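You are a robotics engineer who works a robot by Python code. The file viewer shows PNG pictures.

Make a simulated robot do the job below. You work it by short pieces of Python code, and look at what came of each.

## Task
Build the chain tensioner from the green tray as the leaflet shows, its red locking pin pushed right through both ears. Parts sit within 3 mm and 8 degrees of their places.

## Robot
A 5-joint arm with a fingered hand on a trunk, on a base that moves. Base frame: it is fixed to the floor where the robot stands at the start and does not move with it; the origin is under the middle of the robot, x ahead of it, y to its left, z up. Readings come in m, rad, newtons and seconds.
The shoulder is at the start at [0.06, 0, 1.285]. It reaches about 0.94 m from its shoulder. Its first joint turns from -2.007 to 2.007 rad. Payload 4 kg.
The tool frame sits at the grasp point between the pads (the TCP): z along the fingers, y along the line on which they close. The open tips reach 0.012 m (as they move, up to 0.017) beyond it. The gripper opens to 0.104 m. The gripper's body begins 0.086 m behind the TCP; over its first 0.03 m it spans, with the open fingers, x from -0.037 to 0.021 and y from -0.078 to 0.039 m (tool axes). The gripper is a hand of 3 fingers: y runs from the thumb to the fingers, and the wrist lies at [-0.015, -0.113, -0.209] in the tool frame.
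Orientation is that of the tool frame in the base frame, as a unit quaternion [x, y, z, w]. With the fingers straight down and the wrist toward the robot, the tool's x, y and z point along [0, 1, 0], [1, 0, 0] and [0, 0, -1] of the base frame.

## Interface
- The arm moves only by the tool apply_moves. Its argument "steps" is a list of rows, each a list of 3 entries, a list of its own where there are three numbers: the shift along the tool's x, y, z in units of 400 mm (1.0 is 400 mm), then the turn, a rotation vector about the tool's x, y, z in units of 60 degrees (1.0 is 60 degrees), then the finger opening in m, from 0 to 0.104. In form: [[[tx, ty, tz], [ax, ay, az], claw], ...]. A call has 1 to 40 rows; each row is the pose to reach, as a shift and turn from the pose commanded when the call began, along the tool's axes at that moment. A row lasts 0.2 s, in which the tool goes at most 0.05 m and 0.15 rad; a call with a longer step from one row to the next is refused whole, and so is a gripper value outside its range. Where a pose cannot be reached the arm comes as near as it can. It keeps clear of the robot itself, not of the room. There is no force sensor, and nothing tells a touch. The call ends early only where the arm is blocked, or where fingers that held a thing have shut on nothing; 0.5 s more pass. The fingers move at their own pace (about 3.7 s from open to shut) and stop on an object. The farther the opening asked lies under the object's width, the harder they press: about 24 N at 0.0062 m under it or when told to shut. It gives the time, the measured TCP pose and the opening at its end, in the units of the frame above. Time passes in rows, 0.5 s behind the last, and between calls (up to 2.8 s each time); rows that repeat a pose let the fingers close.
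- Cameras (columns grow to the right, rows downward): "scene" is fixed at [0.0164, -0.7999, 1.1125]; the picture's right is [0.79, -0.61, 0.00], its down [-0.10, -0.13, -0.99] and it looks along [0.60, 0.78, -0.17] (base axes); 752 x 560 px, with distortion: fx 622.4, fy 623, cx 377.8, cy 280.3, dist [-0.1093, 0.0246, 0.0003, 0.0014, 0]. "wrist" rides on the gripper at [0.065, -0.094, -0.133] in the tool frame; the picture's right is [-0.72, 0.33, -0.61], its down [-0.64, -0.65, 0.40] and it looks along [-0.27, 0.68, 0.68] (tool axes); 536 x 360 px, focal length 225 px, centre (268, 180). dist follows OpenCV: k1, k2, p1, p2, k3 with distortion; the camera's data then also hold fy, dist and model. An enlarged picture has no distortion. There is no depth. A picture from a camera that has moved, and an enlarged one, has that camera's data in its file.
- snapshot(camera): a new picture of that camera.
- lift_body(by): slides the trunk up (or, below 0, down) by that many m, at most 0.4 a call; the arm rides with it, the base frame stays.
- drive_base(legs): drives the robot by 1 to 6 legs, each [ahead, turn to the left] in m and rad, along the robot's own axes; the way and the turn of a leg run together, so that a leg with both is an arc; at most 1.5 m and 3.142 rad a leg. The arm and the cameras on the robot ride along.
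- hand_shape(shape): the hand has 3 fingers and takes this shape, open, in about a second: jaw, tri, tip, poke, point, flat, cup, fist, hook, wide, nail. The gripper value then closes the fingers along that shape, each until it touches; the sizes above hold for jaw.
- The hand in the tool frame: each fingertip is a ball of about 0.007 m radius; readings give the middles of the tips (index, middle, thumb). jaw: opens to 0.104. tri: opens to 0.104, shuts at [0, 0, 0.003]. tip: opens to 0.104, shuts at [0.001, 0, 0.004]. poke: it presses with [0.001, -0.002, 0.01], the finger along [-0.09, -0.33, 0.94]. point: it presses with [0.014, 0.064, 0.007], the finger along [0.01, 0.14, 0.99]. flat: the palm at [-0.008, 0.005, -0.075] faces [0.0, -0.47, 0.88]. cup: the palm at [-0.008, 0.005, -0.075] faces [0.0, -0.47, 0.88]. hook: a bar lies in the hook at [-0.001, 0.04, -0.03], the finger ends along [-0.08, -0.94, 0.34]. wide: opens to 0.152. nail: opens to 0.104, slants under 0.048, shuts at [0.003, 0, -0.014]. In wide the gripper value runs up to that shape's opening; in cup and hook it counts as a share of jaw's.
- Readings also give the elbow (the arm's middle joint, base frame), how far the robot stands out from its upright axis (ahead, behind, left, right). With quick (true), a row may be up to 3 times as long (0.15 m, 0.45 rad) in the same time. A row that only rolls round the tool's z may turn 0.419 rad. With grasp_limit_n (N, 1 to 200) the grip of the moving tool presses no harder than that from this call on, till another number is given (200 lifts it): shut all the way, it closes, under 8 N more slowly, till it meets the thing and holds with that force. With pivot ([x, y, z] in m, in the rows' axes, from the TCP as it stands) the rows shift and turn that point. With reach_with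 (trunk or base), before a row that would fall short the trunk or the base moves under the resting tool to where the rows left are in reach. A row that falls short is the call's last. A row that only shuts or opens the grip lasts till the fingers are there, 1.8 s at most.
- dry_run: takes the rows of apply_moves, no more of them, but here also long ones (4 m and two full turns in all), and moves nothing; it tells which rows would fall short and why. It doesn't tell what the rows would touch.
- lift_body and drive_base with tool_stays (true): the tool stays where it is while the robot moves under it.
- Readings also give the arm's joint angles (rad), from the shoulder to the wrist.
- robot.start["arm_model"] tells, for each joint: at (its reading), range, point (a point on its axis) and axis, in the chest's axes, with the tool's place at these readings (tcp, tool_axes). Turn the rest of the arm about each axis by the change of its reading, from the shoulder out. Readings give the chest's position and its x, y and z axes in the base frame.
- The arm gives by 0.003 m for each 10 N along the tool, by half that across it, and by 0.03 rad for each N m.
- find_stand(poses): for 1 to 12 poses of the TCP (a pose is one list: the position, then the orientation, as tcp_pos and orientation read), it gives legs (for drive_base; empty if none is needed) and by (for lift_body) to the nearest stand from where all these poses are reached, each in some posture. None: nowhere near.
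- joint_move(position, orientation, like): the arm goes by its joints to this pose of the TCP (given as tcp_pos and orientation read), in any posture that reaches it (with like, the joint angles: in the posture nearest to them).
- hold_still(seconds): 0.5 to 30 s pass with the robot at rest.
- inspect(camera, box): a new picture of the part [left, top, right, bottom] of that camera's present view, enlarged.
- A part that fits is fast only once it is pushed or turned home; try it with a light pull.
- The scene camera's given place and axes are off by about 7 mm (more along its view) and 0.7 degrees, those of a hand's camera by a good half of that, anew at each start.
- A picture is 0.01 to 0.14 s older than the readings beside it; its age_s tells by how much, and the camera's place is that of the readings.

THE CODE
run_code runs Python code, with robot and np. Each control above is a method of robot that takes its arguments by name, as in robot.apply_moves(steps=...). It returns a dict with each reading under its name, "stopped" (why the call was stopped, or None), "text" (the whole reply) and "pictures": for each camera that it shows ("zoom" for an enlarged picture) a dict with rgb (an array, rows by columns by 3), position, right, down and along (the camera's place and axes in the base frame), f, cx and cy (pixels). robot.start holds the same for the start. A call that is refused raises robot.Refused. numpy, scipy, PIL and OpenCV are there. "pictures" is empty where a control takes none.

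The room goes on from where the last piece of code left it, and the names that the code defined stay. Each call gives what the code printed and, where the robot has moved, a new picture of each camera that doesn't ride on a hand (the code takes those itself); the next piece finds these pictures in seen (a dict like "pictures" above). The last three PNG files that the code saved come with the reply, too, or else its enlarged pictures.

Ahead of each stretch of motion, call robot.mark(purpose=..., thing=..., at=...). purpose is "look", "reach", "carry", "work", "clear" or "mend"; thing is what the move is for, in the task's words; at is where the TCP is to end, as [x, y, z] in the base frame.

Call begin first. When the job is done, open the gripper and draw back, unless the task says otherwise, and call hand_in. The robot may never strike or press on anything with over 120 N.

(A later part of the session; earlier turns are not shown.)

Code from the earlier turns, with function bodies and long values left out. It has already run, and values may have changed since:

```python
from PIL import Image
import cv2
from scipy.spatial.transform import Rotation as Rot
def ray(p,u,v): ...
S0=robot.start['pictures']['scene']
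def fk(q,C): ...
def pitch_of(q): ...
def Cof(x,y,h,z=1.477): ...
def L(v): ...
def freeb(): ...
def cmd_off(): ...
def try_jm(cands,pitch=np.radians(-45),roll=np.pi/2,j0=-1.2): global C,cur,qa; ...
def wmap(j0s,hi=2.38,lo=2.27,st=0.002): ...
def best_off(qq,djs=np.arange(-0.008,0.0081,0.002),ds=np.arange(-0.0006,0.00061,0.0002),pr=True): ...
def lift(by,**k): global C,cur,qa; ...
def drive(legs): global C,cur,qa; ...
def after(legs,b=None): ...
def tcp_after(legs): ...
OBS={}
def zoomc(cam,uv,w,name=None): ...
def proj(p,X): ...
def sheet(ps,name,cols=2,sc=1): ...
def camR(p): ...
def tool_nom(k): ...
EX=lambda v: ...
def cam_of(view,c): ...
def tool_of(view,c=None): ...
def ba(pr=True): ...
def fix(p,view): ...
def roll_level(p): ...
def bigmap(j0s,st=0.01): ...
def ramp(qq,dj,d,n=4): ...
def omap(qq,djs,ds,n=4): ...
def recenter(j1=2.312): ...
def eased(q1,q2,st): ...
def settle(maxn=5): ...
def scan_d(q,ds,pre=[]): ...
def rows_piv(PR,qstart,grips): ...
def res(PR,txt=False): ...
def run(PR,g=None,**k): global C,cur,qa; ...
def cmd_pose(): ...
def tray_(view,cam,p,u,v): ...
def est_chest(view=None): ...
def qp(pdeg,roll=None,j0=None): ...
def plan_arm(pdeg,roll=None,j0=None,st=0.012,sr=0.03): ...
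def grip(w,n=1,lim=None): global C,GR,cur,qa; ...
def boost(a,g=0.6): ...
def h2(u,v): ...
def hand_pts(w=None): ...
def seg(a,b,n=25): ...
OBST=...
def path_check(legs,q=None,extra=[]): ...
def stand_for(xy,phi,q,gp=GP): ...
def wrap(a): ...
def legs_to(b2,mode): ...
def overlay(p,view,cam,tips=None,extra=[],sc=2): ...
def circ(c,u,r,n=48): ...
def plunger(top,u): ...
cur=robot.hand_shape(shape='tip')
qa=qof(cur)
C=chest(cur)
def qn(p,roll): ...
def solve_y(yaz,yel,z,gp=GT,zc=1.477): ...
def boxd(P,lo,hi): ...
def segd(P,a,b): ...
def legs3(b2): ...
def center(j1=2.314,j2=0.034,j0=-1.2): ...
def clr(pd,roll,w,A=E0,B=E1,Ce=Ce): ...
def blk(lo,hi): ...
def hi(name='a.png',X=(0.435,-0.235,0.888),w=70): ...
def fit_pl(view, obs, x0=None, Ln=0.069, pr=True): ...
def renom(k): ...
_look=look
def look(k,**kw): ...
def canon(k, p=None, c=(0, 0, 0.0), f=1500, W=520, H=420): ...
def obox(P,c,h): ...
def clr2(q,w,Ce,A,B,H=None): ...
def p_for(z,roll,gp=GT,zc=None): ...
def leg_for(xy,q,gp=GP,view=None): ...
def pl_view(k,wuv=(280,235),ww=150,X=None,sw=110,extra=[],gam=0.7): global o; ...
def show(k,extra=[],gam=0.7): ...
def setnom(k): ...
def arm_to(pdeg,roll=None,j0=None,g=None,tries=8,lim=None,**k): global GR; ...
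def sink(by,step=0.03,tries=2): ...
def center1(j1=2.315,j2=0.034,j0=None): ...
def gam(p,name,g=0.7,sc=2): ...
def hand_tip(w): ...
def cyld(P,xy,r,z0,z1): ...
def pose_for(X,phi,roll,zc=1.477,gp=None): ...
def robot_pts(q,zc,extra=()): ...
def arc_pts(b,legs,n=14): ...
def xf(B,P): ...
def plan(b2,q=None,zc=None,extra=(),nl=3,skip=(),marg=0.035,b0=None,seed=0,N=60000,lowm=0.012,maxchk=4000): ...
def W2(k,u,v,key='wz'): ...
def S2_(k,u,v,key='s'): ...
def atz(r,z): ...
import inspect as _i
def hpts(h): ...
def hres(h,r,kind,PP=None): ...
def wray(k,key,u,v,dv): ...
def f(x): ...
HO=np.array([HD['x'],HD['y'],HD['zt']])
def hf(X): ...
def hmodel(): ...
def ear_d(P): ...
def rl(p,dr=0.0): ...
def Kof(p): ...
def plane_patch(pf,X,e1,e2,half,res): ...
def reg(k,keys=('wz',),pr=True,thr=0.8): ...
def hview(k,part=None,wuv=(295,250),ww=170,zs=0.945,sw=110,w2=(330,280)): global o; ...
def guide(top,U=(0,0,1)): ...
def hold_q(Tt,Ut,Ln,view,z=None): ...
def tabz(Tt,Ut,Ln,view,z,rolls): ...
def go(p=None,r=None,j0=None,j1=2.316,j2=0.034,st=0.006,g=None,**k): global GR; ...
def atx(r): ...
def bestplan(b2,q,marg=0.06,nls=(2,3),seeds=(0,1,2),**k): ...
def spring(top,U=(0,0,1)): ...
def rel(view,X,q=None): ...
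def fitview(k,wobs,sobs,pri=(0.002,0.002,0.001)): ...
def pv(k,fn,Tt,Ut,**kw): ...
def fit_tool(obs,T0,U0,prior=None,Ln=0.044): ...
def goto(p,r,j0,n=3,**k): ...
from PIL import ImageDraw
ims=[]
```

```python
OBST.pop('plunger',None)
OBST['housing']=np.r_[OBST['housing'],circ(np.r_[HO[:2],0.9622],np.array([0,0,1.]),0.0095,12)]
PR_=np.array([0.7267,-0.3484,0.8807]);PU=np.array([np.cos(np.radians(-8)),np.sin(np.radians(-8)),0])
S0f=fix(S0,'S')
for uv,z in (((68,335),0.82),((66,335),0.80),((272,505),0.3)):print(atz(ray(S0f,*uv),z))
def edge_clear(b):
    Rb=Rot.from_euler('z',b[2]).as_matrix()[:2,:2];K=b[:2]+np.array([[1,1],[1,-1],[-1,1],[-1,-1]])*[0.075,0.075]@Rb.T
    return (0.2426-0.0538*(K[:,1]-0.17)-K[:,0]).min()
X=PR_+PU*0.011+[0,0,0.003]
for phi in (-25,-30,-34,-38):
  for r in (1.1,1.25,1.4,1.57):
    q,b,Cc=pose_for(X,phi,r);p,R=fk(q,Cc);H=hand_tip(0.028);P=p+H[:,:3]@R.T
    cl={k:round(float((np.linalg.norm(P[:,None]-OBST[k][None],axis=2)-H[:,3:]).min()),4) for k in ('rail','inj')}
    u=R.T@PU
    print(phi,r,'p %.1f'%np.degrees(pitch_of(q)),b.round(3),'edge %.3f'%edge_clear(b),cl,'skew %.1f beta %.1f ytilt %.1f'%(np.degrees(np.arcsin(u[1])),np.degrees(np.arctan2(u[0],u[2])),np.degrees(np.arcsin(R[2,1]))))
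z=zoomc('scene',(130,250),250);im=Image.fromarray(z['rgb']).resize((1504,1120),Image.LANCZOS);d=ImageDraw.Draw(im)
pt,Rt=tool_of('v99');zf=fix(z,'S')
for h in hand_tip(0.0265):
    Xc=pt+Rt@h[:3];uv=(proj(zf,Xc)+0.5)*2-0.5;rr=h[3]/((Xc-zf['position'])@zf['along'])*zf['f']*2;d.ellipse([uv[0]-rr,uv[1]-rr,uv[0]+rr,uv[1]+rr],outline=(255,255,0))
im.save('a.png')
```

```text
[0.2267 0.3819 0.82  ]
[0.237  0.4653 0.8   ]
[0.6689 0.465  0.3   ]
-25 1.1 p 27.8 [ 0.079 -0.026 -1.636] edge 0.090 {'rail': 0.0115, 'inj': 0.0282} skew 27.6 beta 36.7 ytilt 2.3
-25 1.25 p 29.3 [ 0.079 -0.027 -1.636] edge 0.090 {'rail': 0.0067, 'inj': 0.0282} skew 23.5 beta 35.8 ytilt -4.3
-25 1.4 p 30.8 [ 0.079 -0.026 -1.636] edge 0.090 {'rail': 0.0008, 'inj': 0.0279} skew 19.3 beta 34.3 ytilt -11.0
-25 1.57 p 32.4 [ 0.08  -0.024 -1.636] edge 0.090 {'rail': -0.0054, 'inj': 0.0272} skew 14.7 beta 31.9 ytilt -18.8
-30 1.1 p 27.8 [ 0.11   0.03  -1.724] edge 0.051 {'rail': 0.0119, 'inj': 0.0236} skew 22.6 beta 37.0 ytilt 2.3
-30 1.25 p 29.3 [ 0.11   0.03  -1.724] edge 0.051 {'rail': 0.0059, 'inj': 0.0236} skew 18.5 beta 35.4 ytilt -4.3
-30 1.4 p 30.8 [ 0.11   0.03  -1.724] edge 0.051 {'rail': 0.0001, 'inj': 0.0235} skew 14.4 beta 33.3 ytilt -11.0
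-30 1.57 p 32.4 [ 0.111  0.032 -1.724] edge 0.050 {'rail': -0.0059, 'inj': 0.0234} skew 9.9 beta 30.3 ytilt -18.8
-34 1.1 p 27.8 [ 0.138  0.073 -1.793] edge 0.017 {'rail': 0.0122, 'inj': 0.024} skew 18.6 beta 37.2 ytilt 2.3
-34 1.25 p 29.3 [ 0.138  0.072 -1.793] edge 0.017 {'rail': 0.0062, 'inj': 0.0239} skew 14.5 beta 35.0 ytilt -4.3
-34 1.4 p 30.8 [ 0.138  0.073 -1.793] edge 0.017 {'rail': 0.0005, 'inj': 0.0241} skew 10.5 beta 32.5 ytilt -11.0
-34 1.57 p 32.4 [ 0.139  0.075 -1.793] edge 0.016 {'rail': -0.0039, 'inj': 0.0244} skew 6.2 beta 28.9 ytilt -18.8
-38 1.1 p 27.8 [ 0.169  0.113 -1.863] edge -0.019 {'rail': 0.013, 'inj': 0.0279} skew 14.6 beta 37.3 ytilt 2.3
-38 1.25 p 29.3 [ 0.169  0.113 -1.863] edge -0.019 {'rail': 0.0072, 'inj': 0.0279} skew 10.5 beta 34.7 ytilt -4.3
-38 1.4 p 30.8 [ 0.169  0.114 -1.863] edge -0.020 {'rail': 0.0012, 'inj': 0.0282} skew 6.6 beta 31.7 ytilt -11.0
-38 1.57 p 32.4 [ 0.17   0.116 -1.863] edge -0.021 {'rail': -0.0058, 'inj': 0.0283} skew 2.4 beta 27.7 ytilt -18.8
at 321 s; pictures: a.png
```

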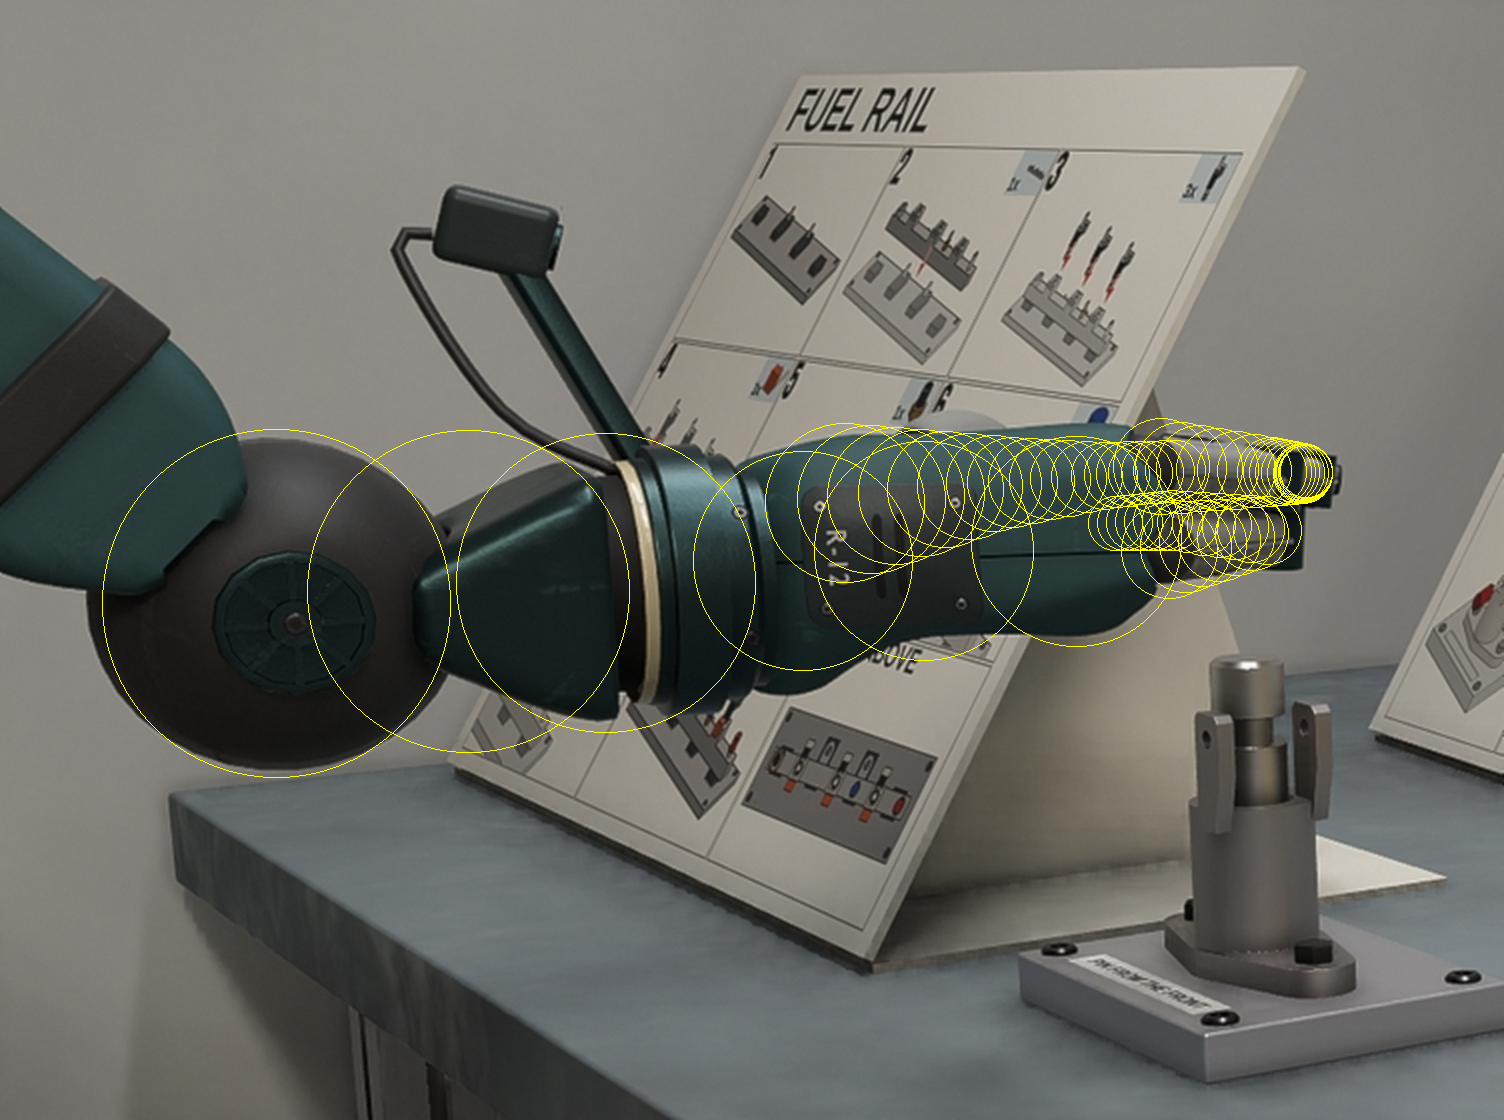

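```python
qg,bg,Cg=pose_for(X,-32,1.22);print(qg,bg)
def path_m(legs,q,b=None,extra=[],n=16):
    H=hand_tip(0.028)[::3];H=np.r_[H,hand_pts()[-6:],[[0.065,-0.094,-0.133,0.02],[0.072,-0.11,-0.15,0.025]]]
    if len(extra):H=np.r_[H,np.array(extra)]
    b=np.array(cur['robot x, y, heading']) if b is None else np.array(b);m={k:9 for k in OBST};ce=wy=9
    for a,t in legs:
        for s in np.linspace(0,1,n):
            bb=after([[a*s,t*s]],b);p,R=fk(q,Cof(*bb,C[0][2]));P=p+H[:,:3]@R.T
            for k in OBST:m[k]=min(m[k],(TREE[k].query(P)[0]-H[:,3]).min())
            ce=min(ce,edge_clear(bb));Rb=Rot.from_euler('z',bb[2]).as_matrix()[:2,:2]
            K=bb[:2]+np.array([[1,1],[1,-1],[-1,1],[-1,-1]])*[0.286,0.326]@Rb.T;wy=min(wy,(0.679+0.057*(K[:,0]-0.208)-K[:,1]).min())
        b=after([[a,t]],b)
    m.update(edge=ce,basewall=wy);return {k:round(float(v),3) for k,v in m.items()}
from scipy.spatial import cKDTree
TREE={k:cKDTree(v) for k,v in OBST.items()}
b0=np.array(cur['robot x, y, heading'])
def two_arcs(b0,b2,t1):
    t2=b2[2]-b0[2]-t1
    A=np.array([after([[1,t1]],(0,0,b0[2]))[:2],after([[1,t2]],(0,0,b0[2]+t1))[:2]]).T
    a=np.linalg.solve(A,b2[:2]-b0[:2]);return [[a[0],t1],[a[1],t2]]
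def three_arcs(b0,b2,t1,t2,a1=0):
    b1=after([[a1,t1]],b0);return [[a1,t1]]+two_arcs(b1,b2,t2)
for t1 in (-1.0,-1.3,-1.6,-1.9,-2.2):
    lg=two_arcs(b0,bg,t1);print(np.round(lg,3).tolist(),path_m(lg,qa))
for a1,t1,t2 in ((0.3,-1.3,0),(0.4,-1.2,0),(0.2,-1.6,0),(0.3,-1.5,0),(0.4,-1.4,0),(0.45,-1.0,0)):
    lg=three_arcs(b0,bg,t1,t2,a1);print(np.round(lg,3).tolist(),path_m(lg,qa))
print(bestplan(bg,qa,nls=(3,4)))
```

```text
[-1.2     2.313   0.037  -0.2727  1.22  ] [ 0.1235  0.0512 -1.7585]
[[2.185, -1.0], [-2.135, 0.523]] {'leafFR': 0.096, 'leafCT': 0.246, 'inj': 0.023, 'rail': 0.052, 'housing': 0.039, 'wall': 0.127, 'cam': 0.091, 'right': -0.006, 'lwall': 0.517, 'edge': 0.035, 'basewall': 0.095}
[[2.174, -1.3], [-2.176, 0.823]] {'leafFR': 0.096, 'leafCT': 0.246, 'inj': 0.023, 'rail': 0.052, 'housing': 0.039, 'wall': 0.127, 'cam': 0.031, 'right': -0.003, 'lwall': 0.517, 'edge': 0.035, 'basewall': 0.095}
[[2.127, -1.6], [-2.184, 1.123]] {'leafFR': 0.096, 'leafCT': 0.246, 'inj': 0.023, 'rail': 0.052, 'housing': 0.039, 'wall': 0.127, 'cam': -0.032, 'right': -0.005, 'lwall': 0.517, 'edge': 0.035, 'basewall': 0.095}
[[2.041, -1.9], [-2.159, 1.423]] {'leafFR': 0.096, 'leafCT': 0.246, 'inj': 0.023, 'rail': 0.052, 'housing': 0.039, 'wall': 0.127, 'cam': -0.015, 'right': -0.003, 'lwall': 0.517, 'edge': 0.035, 'basewall': 0.095}
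[[1.912, -2.2], [-2.097, 1.723]] {'leafFR': 0.096, 'leafCT': 0.246, 'inj': 0.023, 'rail': 0.052, 'housing': 0.039, 'wall': 0.127, 'cam': -0.014, 'right': -0.006, 'lwall': 0.517, 'edge': 0.035, 'basewall': 0.095}
[[0.3, -1.3], [-1.029, 0.0], [0.538, 0.823]] {'leafFR': 0.096, 'leafCT': 0.211, 'inj': 0.021, 'rail': 0.052, 'housing': 0.039, 'wall': 0.127, 'cam': 0.052, 'right': 0.18, 'lwall': 0.517, 'edge': -0.295, 'basewall': -0.216}
[[0.4, -1.2], [-1.118, 0.0], [0.568, 0.723]] {'leafFR': 0.096, 'leafCT': 0.148, 'inj': 0.02, 'rail': 0.052, 'housing': 0.039, 'wall': 0.127, 'cam': 0.006, 'right': 0.149, 'lwall': 0.517, 'edge': -0.295, 'basewall': -0.266}
[[0.2, -1.6], [-0.766, 0.0], [0.27, 1.123]] {'leafFR': 0.096, 'leafCT': 0.246, 'inj': 0.021, 'rail': 0.052, 'housing': 0.039, 'wall': 0.127, 'cam': 0.115, 'right': 0.083, 'lwall': 0.517, 'edge': -0.148, 'basewall': 0.046}
[[0.3, -1.5], [-0.809, 0.0], [0.256, 1.023]] {'leafFR': 0.096, 'leafCT': 0.246, 'inj': 0.021, 'rail': 0.052, 'housing': 0.039, 'wall': 0.127, 'cam': 0.061, 'right': 0.087, 'lwall': 0.517, 'edge': -0.137, 'basewall': 0.039}
[[0.4, -1.4], [-0.859, 0.0], [0.248, 0.923]] {'leafFR': 0.096, 'leafCT': 0.246, 'inj': 0.02, 'rail': 0.052, 'housing': 0.039, 'wall': 0.127, 'cam': 0.018, 'right': 0.092, 'lwall': 0.517, 'edge': -0.128, 'basewall': 0.027}
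[[0.45, -1.0], [-1.517, 0.0], [0.982, 0.523]] {'leafFR': 0.092, 'leafCT': -0.034, 'inj': 0.023, 'rail': 0.052, 'housing': 0.03, 'wall': -0.003, 'cam': -0.009, 'right': 0.121, 'lwall': 0.23, 'edge': -0.45, 'basewall': -0.66}
none
none
none
none
none
none
[]
at 321 s; pictures: none, as the robot has not moved
```

```python
from scipy.optimize import minimize
def hull(extra=[]):
    H=hand_tip(0.028)[:-6:3];H=np.r_[H,hand_pts()[-6:],[[0.065,-0.094,-0.133,0.02],[0.072,-0.11,-0.15,0.025]]]
    return np.r_[H,np.array(extra)] if len(extra) else H
def sweep(legs,b,n=20):
    out=[]
    for a,t in legs:
        out+=[after([[a*s,t*s]],b) for s in np.linspace(0,1,n)];b=out[-1]
    return np.array(out)
def clear_of(B,Pb,rad):
    c,s=np.cos(B[:,2:3]),np.sin(B[:,2:3])
    P=np.stack([B[:,:1]+c*Pb[:,0]-s*Pb[:,1],B[:,1:2]+s*Pb[:,0]+c*Pb[:,1],np.broadcast_to(Pb[:,2],(len(B),len(Pb)))],-1)
    m={k:(TREE[k].query(P.reshape(-1,3),distance_upper_bound=0.4)[0].clip(0,0.4).reshape(len(B),-1)-rad).min() for k in OBST}
    sg=np.array([[1,1],[1,-1],[-1,1],[-1,-1]])
    def cor(h):K=sg*h;return B[:,:1]+c*K[:,0]-s*K[:,1],B[:,1:2]+s*K[:,0]+c*K[:,1]
    x,y=cor([.075,.075]);m['edge']=(0.2426-0.0538*(y-0.17)-x).min()
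    x,y=cor([.286,.326]);m['basewall']=(0.679+0.057*(x-0.208)-y).min()
    return m,P
MARG=dict(leafFR=.05,leafCT=.06,inj=.017,rail=.03,housing=.03,wall=.06,cam=.06,right=.06,lwall=.08,edge=.033,basewall=.06)
def park(b2,q,nl=3,b0=None,extra=[],marg=MARG,N=4000,seed=0,top=4):
    b0=np.array(cur['robot x, y, heading']) if b0 is None else np.array(b0);H=hull(extra);p,R=fk(q,Cof(0,0,0,C[0][2]));Pb=p+H[:,:3]@R.T
    rng=np.random.default_rng(seed);cand=[]
    def mk(x):
        lg=[list(x[2*i:2*i+2]) for i in range(nl-2)];return lg+two_arcs(after(lg,b0),b2,x[-1])
    def cost(lg):return sum(np.hypot(a-t*p[1],t*p[0])+0.5*abs(a) for a,t in lg)
    def ok(lg):
        if max(abs(l[0]) for l in lg)>1.45:return None
        B=sweep(lg,b0,6)
        if min(edge_clear(b) for b in B)<marg['edge']:return None
        m,_=clear_of(sweep(lg,b0),Pb,H[:,3]);return m if all(m[k]>=marg[k] for k in marg) else None
    xs=np.c_[rng.uniform([-0.6,-2.4]*(nl-2),[0.6,2.4]*(nl-2),(N,2*(nl-2))),rng.uniform(-2.4,2.4,N)]
    for c,x in sorted([(cost(mk(x)),tuple(x)) for x in xs]):
        if ok(mk(x)):cand.append((c,np.array(x)))
        if len(cand)>=top:break
    res_=[]
    for c,x in cand:
        for sd in [0.1]*60+[0.03]*60:
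            y=x+rng.normal(0,sd,len(x))*([0.4,1]*(nl-2)+[1]);cy=cost(mk(y))
            if cy<c and ok(mk(y)):c,x=cy,y
        lg=np.round(mk(x),4).tolist();print('%.2f'%c,lg,{k:round(float(v),3) for k,v in ok(mk(x)).items()});res_.append((c,lg))
    return [l for c,l in sorted(res_)]
import time;t=time.time();LG=park(bg,qa,3);print(time.time()-t)
```

```text
6.414945602416992
at 321 s; pictures: none, as the robot has not moved
```

```python
H=hull();p,R=fk(qa,Cof(0,0,0,C[0][2]));Pb=p+H[:,:3]@R.T
for a1,t1,t2 in ((0.1,-1.8,0),(0.2,-2.0,0),(0.25,-2.2,0),(0.15,-2.0,0),(0.3,-2.0,0.3),(0.2,-2.2,0.5),(0.1,-2.4,0.8),(0,-2.4,1.2)):
    lg=three_arcs(b0,bg,t1,t2,a1);print(np.round(lg,3).tolist(),{k:round(float(v),3) for k,v in clear_of(sweep(lg,b0),Pb,H[:,3])[0].items()})
print(np.unique(OBST['right'][:,0]).round(2),np.unique(OBST['right'][:,1]).round(2),np.unique(OBST['right'][:,2]).round(2))
Image.fromarray(OBS['v46']['w']['rgb']).resize((1072,720),Image.LANCZOS).save('a.png')
Image.fromarray(OBS['v45']['w']['rgb']).resize((1072,720),Image.LANCZOS).save('b.png')
Image.fromarray(OBS['v3']['w']['rgb']).resize((1072,720),Image.LANCZOS).save('c.png')
```

```text
[[0.1, -1.8], [-0.66, 0.0], [0.188, 1.323]] {'leafFR': 0.096, 'leafCT': 0.246, 'inj': 0.022, 'rail': 0.052, 'housing': 0.039, 'wall': 0.127, 'cam': 0.147, 'right': 0.056, 'lwall': 0.36, 'edge': -0.087, 'basewall': 0.068}
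[[0.2, -2.0], [-0.519, 0.0], [-0.1, 1.523]] {'leafFR': 0.096, 'leafCT': 0.246, 'inj': 0.023, 'rail': 0.052, 'housing': 0.039, 'wall': 0.127, 'cam': -0.006, 'right': 0.013, 'lwall': 0.36, 'edge': 0.03, 'basewall': 0.095}
[[0.25, -2.2], [-0.419, 0.0], [-0.301, 1.723]] {'leafFR': 0.096, 'leafCT': 0.246, 'inj': 0.023, 'rail': 0.052, 'housing': 0.039, 'wall': 0.127, 'cam': -0.02, 'right': 0.004, 'lwall': 0.36, 'edge': 0.034, 'basewall': 0.095}
[[0.15, -2.0], [-0.533, 0.0], [-0.044, 1.523]] {'leafFR': 0.096, 'leafCT': 0.246, 'inj': 0.023, 'rail': 0.052, 'housing': 0.039, 'wall': 0.127, 'cam': 0.009, 'right': 0.022, 'lwall': 0.36, 'edge': 0.025, 'basewall': 0.085}
[[0.3, -2.0], [-0.606, 0.3], [-0.059, 1.223]] {'leafFR': 0.096, 'leafCT': 0.246, 'inj': 0.023, 'rail': 0.052, 'housing': 0.039, 'wall': 0.127, 'cam': 0.008, 'right': 0.017, 'lwall': 0.36, 'edge': 0.028, 'basewall': 0.095}
[[0.2, -2.2], [-0.587, 0.5], [-0.026, 1.223]] {'leafFR': 0.096, 'leafCT': 0.246, 'inj': 0.023, 'rail': 0.052, 'housing': 0.039, 'wall': 0.127, 'cam': 0.011, 'right': 0.024, 'lwall': 0.36, 'edge': 0.024, 'basewall': 0.095}
[[0.1, -2.4], [-0.579, 0.8], [0.03, 1.123]] {'leafFR': 0.096, 'leafCT': 0.246, 'inj': 0.023, 'rail': 0.052, 'housing': 0.039, 'wall': 0.127, 'cam': 0.044, 'right': 0.029, 'lwall': 0.36, 'edge': 0.01, 'basewall': 0.054}
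[[0.0, -2.4], [-0.628, 1.2], [0.218, 0.723]] {'leafFR': 0.096, 'leafCT': 0.246, 'inj': 0.02, 'rail': 0.052, 'housing': 0.039, 'wall': 0.127, 'cam': 0.118, 'right': 0.092, 'lwall': 0.36, 'edge': -0.1, 'basewall': 0.015}
[0.32 0.35 0.38 0.41 0.44 0.48 0.51 0.54 0.57 0.6  0.64 0.69 0.73 0.77 0.81 0.86 0.9 ] [-1.3  -1.26 -1.23 -1.2  -1.19 -1.16 -1.16 -1.12 -1.12 -1.09 -1.08 -1.05 -1.04 -1.01 -1.   -0.98 -0.96 -0.94 -0.92 -0.91 -0.88 -0.87 -0.84 -0.83 -0.8  -0.8
 -0.76 -0.76 -0.73 -0.72 -0.69 -0.68 -0.66 -0.64 -0.62 -0.6 ] [0.9  0.94 0.96 1.01 1.07 1.13]
at 321 s; pictures: a.png, b.png, c.png
```

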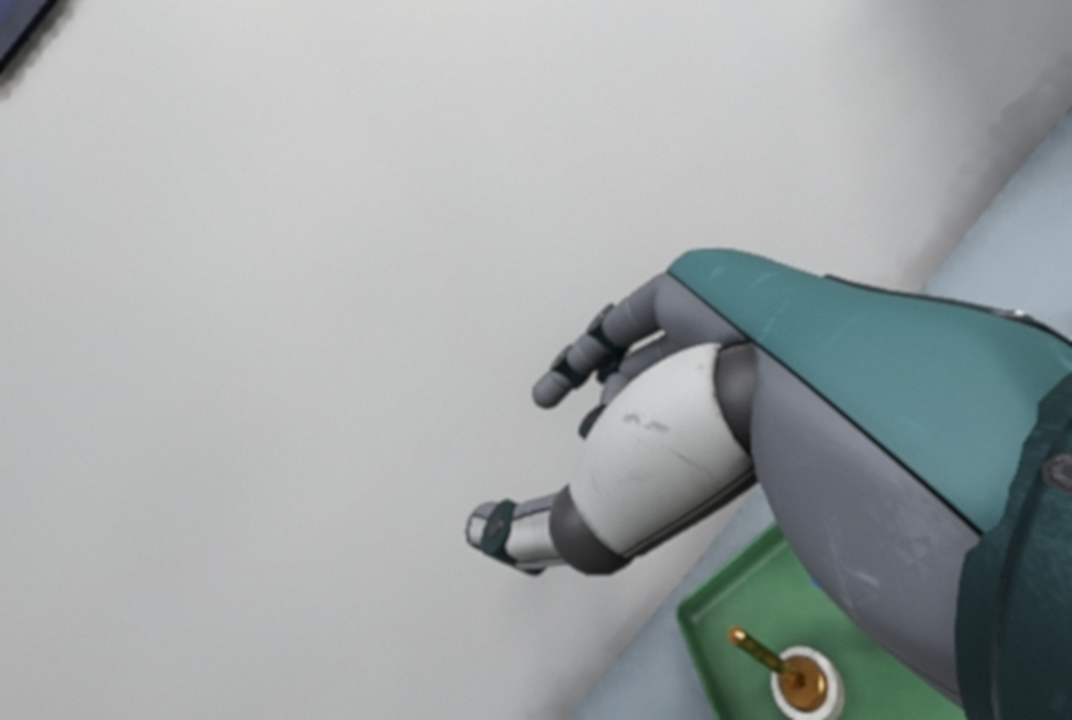

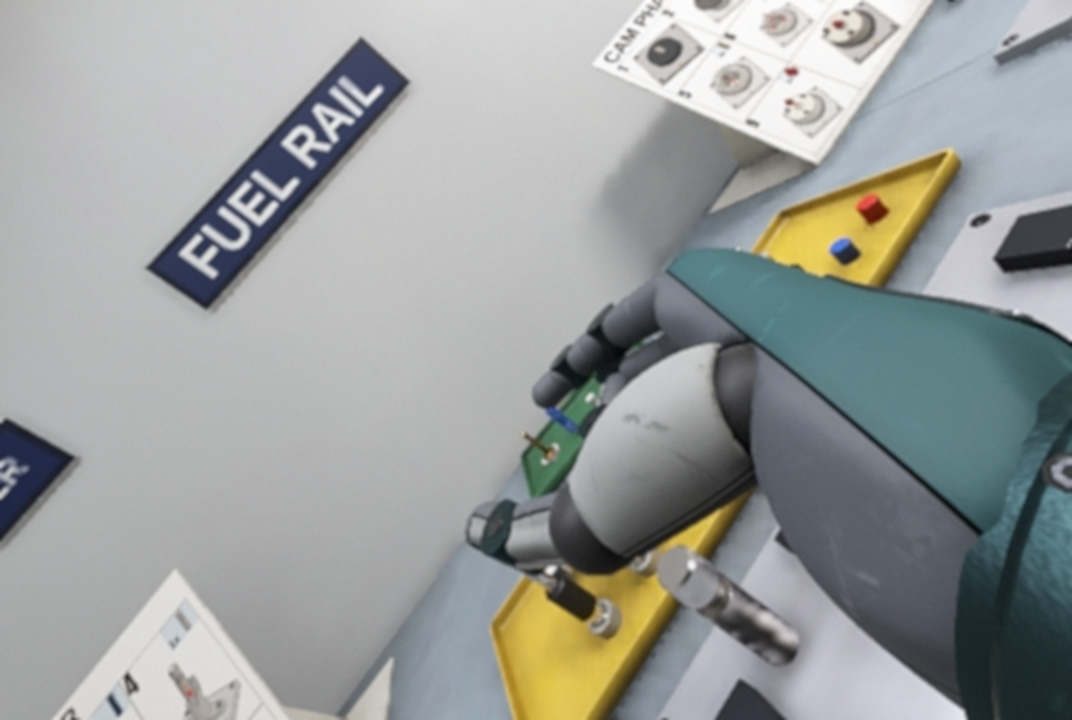

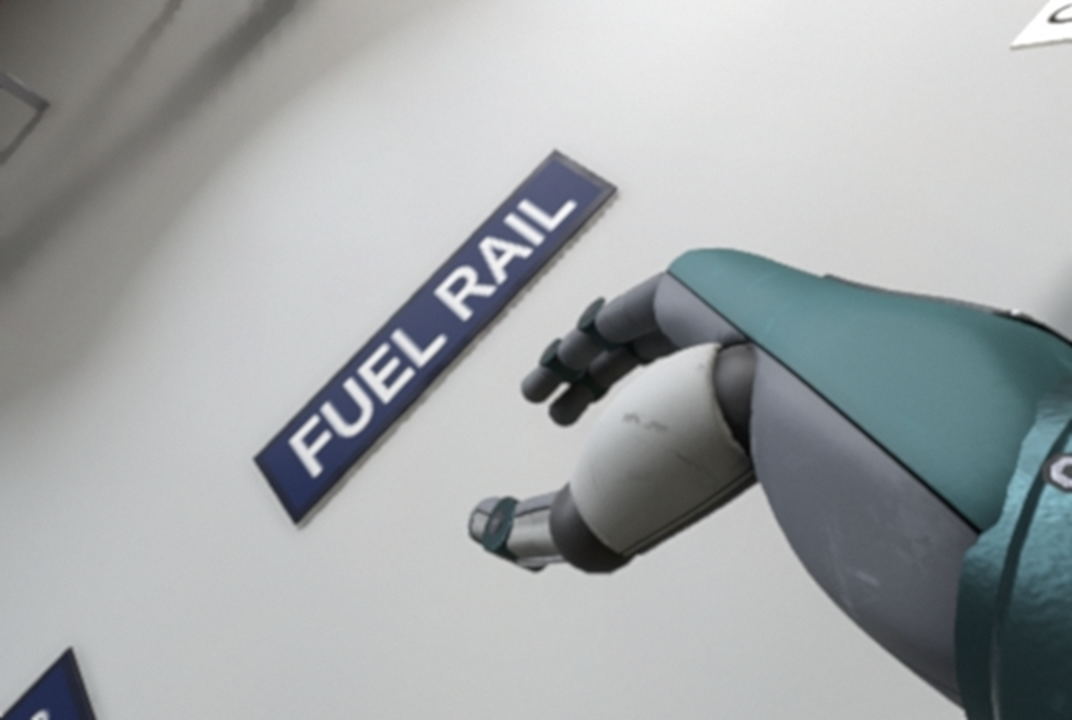

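```python
for uv in ((818,165),(958,152),(1000,55),(950,3),(1072,120),(1072,200),(940,0)):print(uv,atz(W2('v45',*uv,key='w'),0.865))
from PIL import ImageDraw
def topdown(k,x0=0.2,x1=0.95,y0=-1.2,y1=-0.3,res_=0.001,z=0.865):
    pf=fix(OBS[k]['w'],k);xs,ys=np.meshgrid(np.arange(x1,x0,-res_),np.arange(y1,y0,-res_),indexing='ij');D=np.stack([xs,ys,np.full_like(xs,z)],-1)-pf['position']
    a=D@pf['along'];u=pf['cx']+pf['f']*(D@pf['right'])/a;v=pf['cy']+pf['f']*(D@pf['down'])/a;u[a<0]=-9
    return cv2.remap(pf['rgb'],u.astype('f4'),v.astype('f4'),cv2.INTER_CUBIC)
Image.fromarray(topdown('v45')).save('a.png')
Image.fromarray(OBS['v87']['w']['rgb']).resize((1072,720),Image.LANCZOS).save('b.png')
zp=zoomc('wrist',(470,40),140);Image.fromarray(zp['rgb']).resize((1072,720),Image.LANCZOS).save('c.png')
# which stored views see (0.4,-0.75)?
for k in OBS:
    try:
        uv=proj(fix(OBS[k]['w'],k),[0.33,-0.7,0.88])
        if 0<uv[0]<536 and 0<uv[1]<360:print(k,uv)
    except Exception as e:pass
print(proj(S0f,[0.33,-0.7,0.88]),proj(S0f,[0.4,-0.65,0.95]))
```

```text
(818, 165) [ 0.6726 -0.6474  0.865 ]
(958, 152) [ 0.5104 -0.5887  0.865 ]
(1000, 55) [ 0.5364 -0.7037  0.865 ]
(950, 3) [ 0.6538 -0.8696  0.865 ]
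(1072, 120) [ 0.4488 -0.5845  0.865 ]
(1072, 200) [ 0.4214 -0.5132  0.865 ]
(940, 0) [ 0.6767 -0.8955  0.865 ]
v2 [114.4968 331.6123]
v3 [ 20.2326 325.2334]
[732.0138 640.2455] [716.0947 444.4145]
at 321 s; pictures: a.png, b.png, c.png
```

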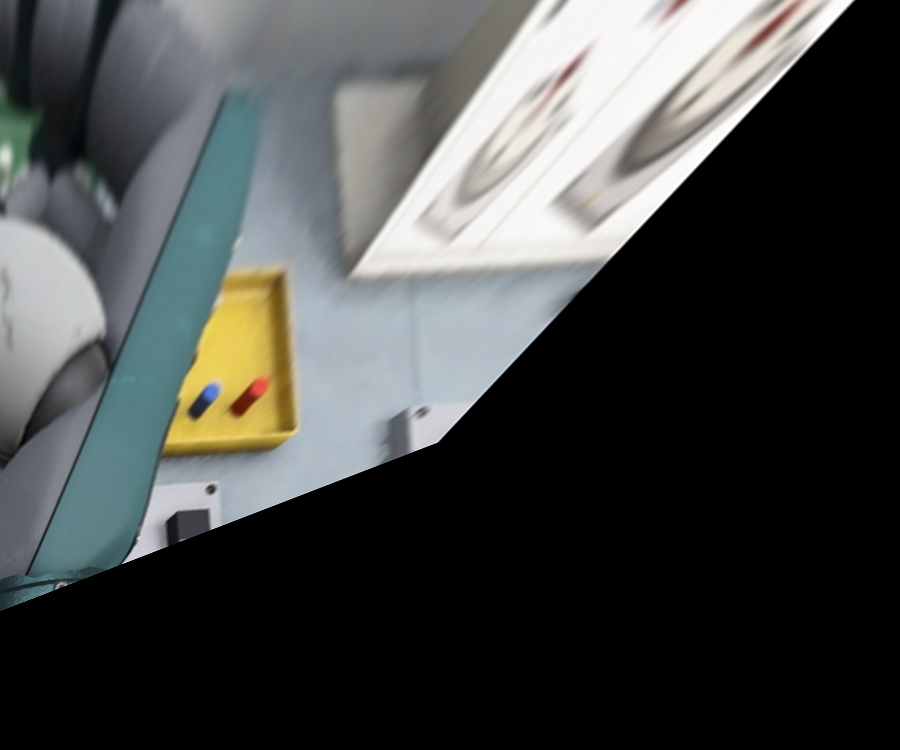

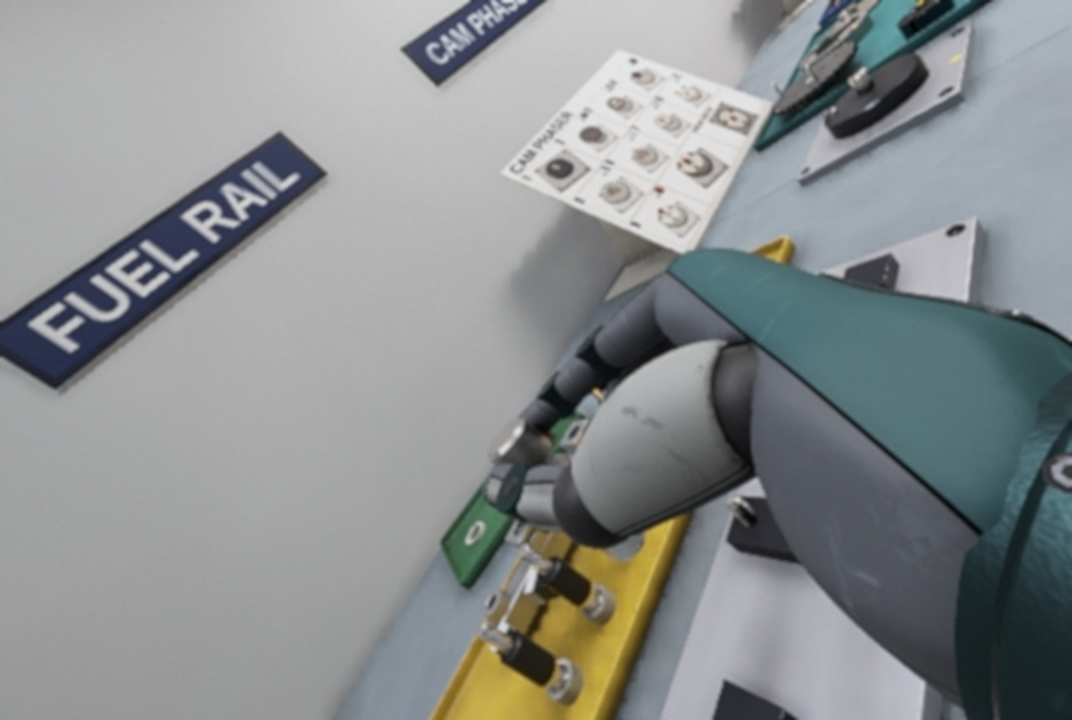

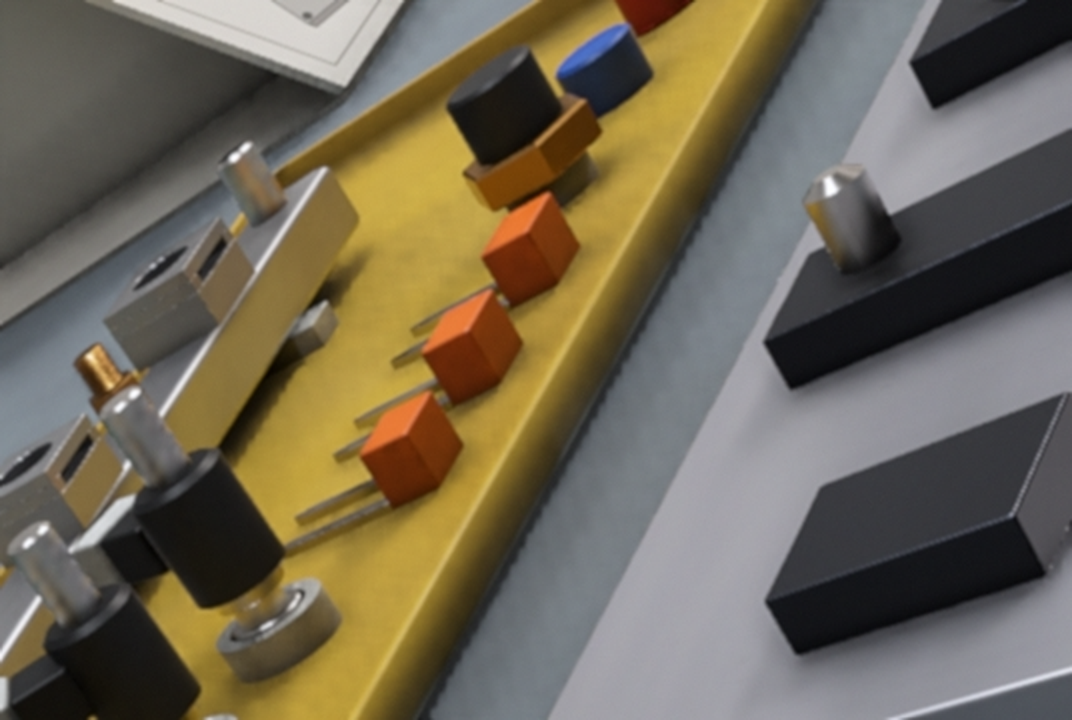

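```python
G=[[x,y,0.92 if y>-0.86 else 0.96] for x in np.arange(0.3,0.9,0.025) for y in np.arange(-0.55,-1.3,-0.025)]
G+=[[0.665+0.14*t,y,0.86+0.27*t] for t in np.linspace(0,1,12) for y in np.arange(-0.64,-1.0,-0.025)]
OBST['right']=np.array(G);TREE={k:cKDTree(v) for k,v in OBST.items()}
M=dict(MARG,right=0.04,edge=0.028,cam=0.05)
LG=park(bg,qa,3,marg=M,N=12000)
LG4=park(bg,qa,4,marg=M,N=20000)
```

```text
at 321 s; pictures: none, as the robot has not moved
```

```python
def rep(lg,q=None,b=None,extra=[]):
    q=qa if q is None else q;b=np.array(cur['robot x, y, heading']) if b is None else b
    H=hull(extra);p,R=fk(q,Cof(0,0,0,C[0][2]));Pb=p+H[:,:3]@R.T;B=sweep(lg,b)
    print(np.round(lg,4).tolist(),{k:round(float(v),3) for k,v in clear_of(B,Pb,H[:,3])[0].items()},'base box',B.min(0).round(2),B.max(0).round(2))
def back3(b0,b2,t1,a3,t3):
    bm=after([[-a3,-t3]],b2);return two_arcs(b0,bm,t1)+[[a3,t3]]
for t1,a3,t3 in ((-1.2,-0.1,0.8),(-1.4,-0.1,0.9),(-1.6,-0.1,1.1),(-1.8,-0.1,1.3),(-0.2,-0.5,1.3),(0.0,-0.5,1.0),(0.0,-0.4,1.2),(0.1,-0.4,0.9),(0.3,-0.4,0.5),(0.4,-0.4,0.3)):
    rep(back3(b0,bg,t1,a3,t3))
```

```text
[[0.7711, -1.2], [-0.7949, -0.0765], [-0.1, 0.8]] {'leafFR': 0.096, 'leafCT': 0.246, 'inj': 0.023, 'rail': 0.052, 'housing': 0.039, 'wall': 0.127, 'cam': -0.032, 'right': 0.04, 'lwall': 0.36, 'edge': 0.033, 'basewall': 0.095} base box [-0.58 -0.49 -2.56] [ 0.12  0.2  -1.28]
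[[0.6692, -1.4], [-0.7482, 0.0235], [-0.1, 0.9]] {'leafFR': 0.096, 'leafCT': 0.246, 'inj': 0.023, 'rail': 0.052, 'housing': 0.039, 'wall': 0.127, 'cam': -0.023, 'right': 0.041, 'lwall': 0.36, 'edge': 0.033, 'basewall': 0.095} base box [-0.6  -0.37 -2.68] [ 0.12  0.2  -1.28]
[[0.504, -1.6], [-0.6593, 0.0235], [-0.1, 1.1]] {'leafFR': 0.096, 'leafCT': 0.246, 'inj': 0.023, 'rail': 0.052, 'housing': 0.039, 'wall': 0.127, 'cam': -0.007, 'right': 0.041, 'lwall': 0.36, 'edge': 0.032, 'basewall': 0.095} base box [-0.58 -0.2  -2.88] [ 0.12  0.2  -1.28]
[[0.3524, -1.8], [-0.5863, 0.0235], [-0.1, 1.3]] {'leafFR': 0.096, 'leafCT': 0.246, 'inj': 0.023, 'rail': 0.052, 'housing': 0.039, 'wall': 0.127, 'cam': -0.002, 'right': 0.042, 'lwall': 0.36, 'edge': 0.031, 'basewall': 0.095} base box [-0.53 -0.05 -3.08] [ 0.12  0.2  -1.28]
[[0.5116, -0.2], [-0.0625, -1.5765], [-0.5, 1.3]] {'leafFR': 0.096, 'leafCT': 0.243, 'inj': 0.023, 'rail': 0.052, 'housing': 0.039, 'wall': 0.127, 'cam': -0.031, 'right': 0.037, 'lwall': 0.36, 'edge': 0.035, 'basewall': 0.095} base box [-0.35 -0.3  -3.06] [ 0.12  0.2  -1.28]
[[0.5666, 0.0], [-0.0311, -1.4765], [-0.5, 1.0]] {'leafFR': 0.096, 'leafCT': 0.238, 'inj': 0.023, 'rail': 0.052, 'housing': 0.039, 'wall': 0.127, 'cam': -0.029, 'right': 0.029, 'lwall': 0.36, 'edge': 0.035, 'basewall': 0.095} base box [-0.35 -0.34 -2.76] [ 0.12  0.2  -1.28]
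[[0.5321, 0.0], [-0.1288, -1.6765], [-0.4, 1.2]] {'leafFR': 0.096, 'leafCT': 0.238, 'inj': 0.023, 'rail': 0.052, 'housing': 0.039, 'wall': 0.127, 'cam': -0.023, 'right': 0.037, 'lwall': 0.36, 'edge': 0.035, 'basewall': 0.095} base box [-0.35 -0.31 -2.96] [ 0.12  0.2  -1.28]
[[0.6136, 0.1], [-0.1409, -1.4765], [-0.4, 0.9]] {'leafFR': 0.096, 'leafCT': 0.234, 'inj': 0.023, 'rail': 0.052, 'housing': 0.039, 'wall': 0.127, 'cam': -0.026, 'right': 0.027, 'lwall': 0.36, 'edge': 0.035, 'basewall': 0.095} base box [-0.35 -0.38 -2.66] [ 0.12  0.2  -1.18]
[[0.7165, 0.3], [-0.1507, -1.2765], [-0.4, 0.5]] {'leafFR': 0.096, 'leafCT': 0.221, 'inj': 0.023, 'rail': 0.052, 'housing': 0.039, 'wall': 0.127, 'cam': 0.071, 'right': 0.015, 'lwall': 0.36, 'edge': 0.035, 'basewall': 0.095} base box [-0.35 -0.45 -2.26] [ 0.12  0.2  -0.98]
[[0.7757, 0.4], [-0.1675, -1.1765], [-0.4, 0.3]] {'leafFR': 0.096, 'leafCT': 0.212, 'inj': 0.023, 'rail': 0.05, 'housing': 0.039, 'wall': 0.127, 'cam': 0.192, 'right': 0.015, 'lwall': 0.36, 'edge': 0.035, 'basewall': 0.095} base box [-0.35 -0.48 -2.06] [ 0.12  0.2  -0.88]
at 321 s; pictures: none, as the robot has not moved
```

```python
def opt_path(b2,q,seed_legs,b0=None,extra=[],marg=None,it=1500):
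    marg=M if marg is None else marg
    b0=np.array(cur['robot x, y, heading']) if b0 is None else np.array(b0);H=hull(extra);p,R=fk(q,Cof(0,0,0,C[0][2]));Pb=p+H[:,:3]@R.T;nl=len(seed_legs)
    def mk(x):
        lg=[list(x[2*i:2*i+2]) for i in range(nl-2)];return lg+two_arcs(after(lg,b0),b2,x[-1])
    def f(x):
        lg=mk(x);m,_=clear_of(sweep(lg,b0,14),Pb,H[:,3])
        return sum(np.hypot(a-t*p[1],t*p[0])+0.5*abs(a) for a,t in lg)+60*sum(max(0,marg[k]-m[k]) for k in marg)
    x=np.r_[np.ravel(seed_legs[:nl-2]),seed_legs[nl-2][1]]
    for r_ in range(2):x=minimize(f,x,method='Nelder-Mead',options=dict(maxfev=it//2,initial_simplex=np.r_[[x],x+0.08*np.eye(len(x))])).x
    lg=np.round(mk(x),4).tolist();print('cost %.2f'%f(x),end=' ');rep(lg,q,b0,extra);return lg
M=dict(MARG,right=0.033,edge=0.03,cam=0.07)
t=time.time()
LA=opt_path(bg,qa,[[0.75,0.4],[-0.16,-1.1],[-0.4,0.3]],it=600)
LB=opt_path(bg,qa,[[0.26,0.45],[0.35,0.0],[0,-1.2],[-0.3,0.3]],it=1200);print(time.time()-t)
```

```text
cost 2.29 [[0.8013, 0.7351], [-0.2808, -1.4628], [-0.2403, 0.2511]] {'leafFR': 0.096, 'leafCT': 0.06, 'inj': 0.023, 'rail': 0.046, 'housing': 0.039, 'wall': 0.061, 'cam': 0.309, 'right': 0.035, 'lwall': 0.36, 'edge': 0.035, 'basewall': 0.095} base box [-0.35 -0.42 -2.01] [ 0.12  0.2  -0.55]
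cost 2.22 [[0.4169, 0.4715], [0.339, 0.0224], [-0.2281, -1.1923], [-0.2541, 0.2219]] {'leafFR': 0.096, 'leafCT': 0.071, 'inj': 0.021, 'rail': 0.046, 'housing': 0.036, 'wall': 0.06, 'cam': 0.317, 'right': 0.026, 'lwall': 0.36, 'edge': 0.035, 'basewall': 0.095} base box [-0.35 -0.4  -1.98] [ 0.12  0.2  -0.79]
4.833827257156372
at 321 s; pictures: none, as the robot has not moved
```

```python
LA=opt_path(bg,qa,LA,marg=dict(M,wall=0.078,leafCT=0.08,right=0.03),it=600)
robot.mark(purpose='reach',thing='red locking pin',at=L(X))
drive(LA[:1])
if not cur['stopped']:
    b1=np.array(cur['robot x, y, heading']);lg=two_arcs(b1,bg,bg[2]-b1[2]-LA[2][1]);rep(lg)
    drive(lg[:1])
```

```text
cost 2.30 [[0.7594, 0.6736], [-0.1891, -1.3734], [-0.303, 0.2233]] {'leafFR': 0.096, 'leafCT': 0.08, 'inj': 0.023, 'rail': 0.046, 'housing': 0.039, 'wall': 0.078, 'cam': 0.285, 'right': 0.019, 'lwall': 0.36, 'edge': 0.035, 'basewall': 0.095} base box [-0.35 -0.41 -1.98] [ 0.12  0.2  -0.61]
drive [-0.3327, 0.1245, -1.224] [-1.215  2.304  0.058 -0.791  1.567] [0.4258, 0.1031, 1.0125] ["stopped in leg 1: the robot was blocked (arm near the robot's body); the commanded pose is now the measured one"] dt 2.5
at 323 s; pictures: scene
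```

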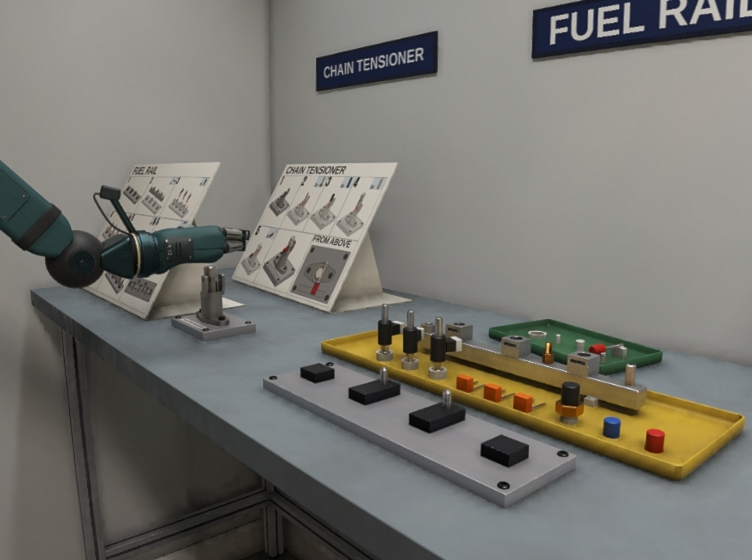

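```python
center1()
LA=opt_path(bg,qa,[[0.68,0.61],LA[1],LA[2]],marg=dict(M,wall=0.07,leafCT=0.075,right=0.03),it=600)
if not cur['stopped'] and qa[1]>2.309:
    drive(LA[:1])
    if not cur['stopped']:
        b1=np.array(cur['robot x, y, heading']);lg=two_arcs(b1,bg,bg[2]-b1[2]-LA[2][1]);rep(lg)
```

```text
[-1.215  2.309  0.042 -0.78   1.567] pitch 0.0 [0.4267, 0.1023, 1.0126] 0.0265 []
cost 2.24 [[0.7293, 0.6187], [-0.2612, -1.3883], [-0.2766, 0.2351]] {'leafFR': 0.125, 'leafCT': 0.112, 'inj': 0.022, 'rail': 0.048, 'housing': 0.043, 'wall': 0.07, 'cam': 0.295, 'right': 0.02, 'lwall': 0.36, 'edge': 0.035, 'basewall': 0.156} base box [-0.33 -0.44 -1.99] [ 0.12  0.12 -0.61]
at 325 s; pictures: scene
```

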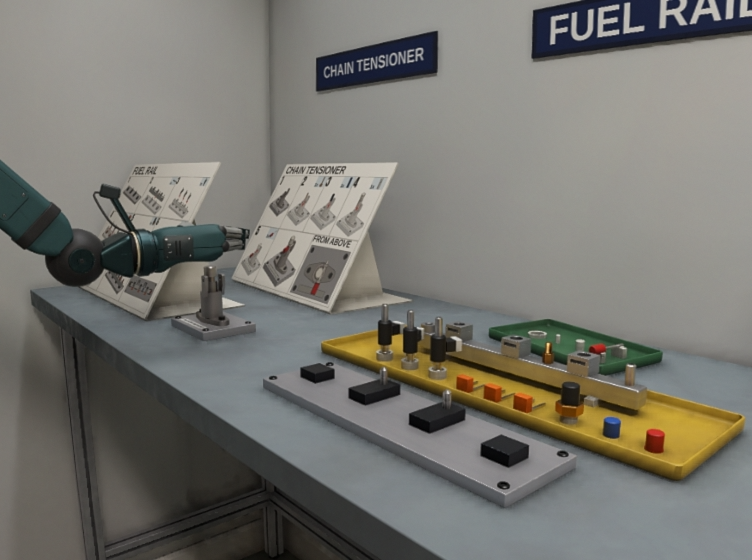

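```python
go(-2,1.22,-1.213)
rep(LA)
if not cur['stopped'] and qa[1]>=2.309:
    drive(LA[:1])
    if not cur['stopped']:
        b1=np.array(cur['robot x, y, heading']);lg=two_arcs(b1,bg,bg[2]-b1[2]-LA[2][1]);rep(lg)
```

```text
[-1.213  2.321  0.028 -0.817  1.223] pitch -2.2 [0.4242, 0.1033, 1.0077] 0.0265 []
[[0.7293, 0.6187], [-0.2612, -1.3883], [-0.2766, 0.2351]] {'leafFR': 0.124, 'leafCT': 0.112, 'inj': 0.02, 'rail': 0.048, 'housing': 0.031, 'wall': 0.073, 'cam': 0.293, 'right': 0.024, 'lwall': 0.36, 'edge': 0.035, 'basewall': 0.156} base box [-0.33 -0.44 -1.99] [ 0.12  0.12 -0.61]
drive [0.0974, -0.4377, -0.611] [-1.213  2.309  0.052 -0.829  1.225] [0.7361, -0.0258, 1.0076] [] dt 4.5
[[-0.2438, -1.3826], [-0.2859, 0.2351]] {'leafFR': 0.35, 'leafCT': 0.115, 'inj': 0.022, 'rail': 0.047, 'housing': 0.269, 'wall': 0.076, 'cam': 0.287, 'right': 0.022, 'lwall': 0.36, 'edge': 0.035, 'basewall': 0.266} base box [ 0.02 -0.44 -1.99] [ 0.12  0.05 -0.61]
at 332 s; pictures: scene
```

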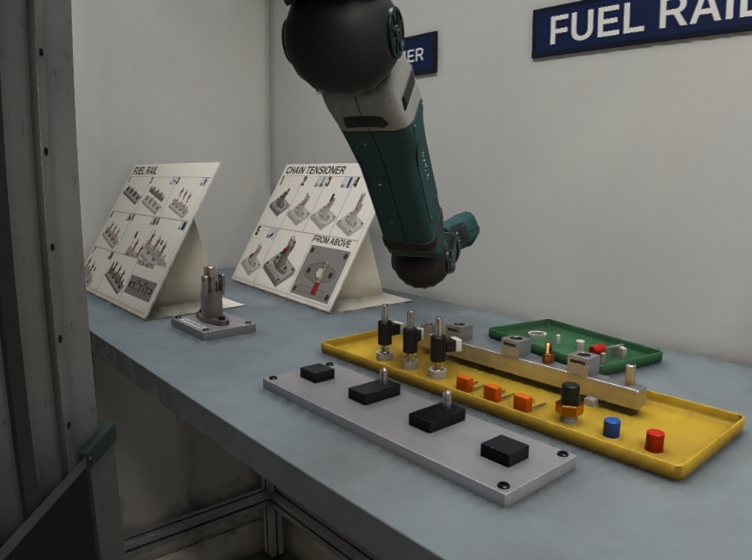

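```python
colA=dict(r=cur,s=seen['scene'],z=zoomc('scene',(110,470),220))
Image.fromarray((255*(colA['s']['rgb']/255.)**0.55).astype(np.uint8)).resize((1504,1120),Image.LANCZOS).save('a.png')
Image.fromarray((255*(colA['z']['rgb']/255.)**0.5).astype(np.uint8)).resize((1504,1120),Image.LANCZOS).save('b.png')
Image.fromarray((255*(S0['rgb']/255.)**0.55).astype(np.uint8)).save('c.png')
print(cur['text'])
```

```text
clock: 332.2
tcp_pos: [0.7361, -0.0258, 1.0076]
orientation: [0.558, 0.526, 0.578, -0.28]
gripper_width: 0.0265
shape: tip
fingertips: [[0.0008, 0.0214, 0.0039], [-0.0084, -0.0042, -0.0473], [-0.0002, -0.0224, 0.0029]]
joint angles: [-1.213, 2.309, 0.0, 0.052, 0.0, -0.829, 1.225]
elbow: [0.3352, -0.348, 1.2191]
trunk travel left (down, up): [-0.991, -0.001]
robot x, y, heading: [0.0974, -0.4377, -0.611]
stands out: [0.349, 0.286, 0.726, 0.326]
chest position: [0.0986, -0.4378, 1.478]
chest axes: [[0.8164, -0.5775, 0.0001], [0.5775, 0.8164, -0.0003], [0.0001, 0.0003, 1.0]]
at 332 s; pictures: a.png, b.png, c.png
```

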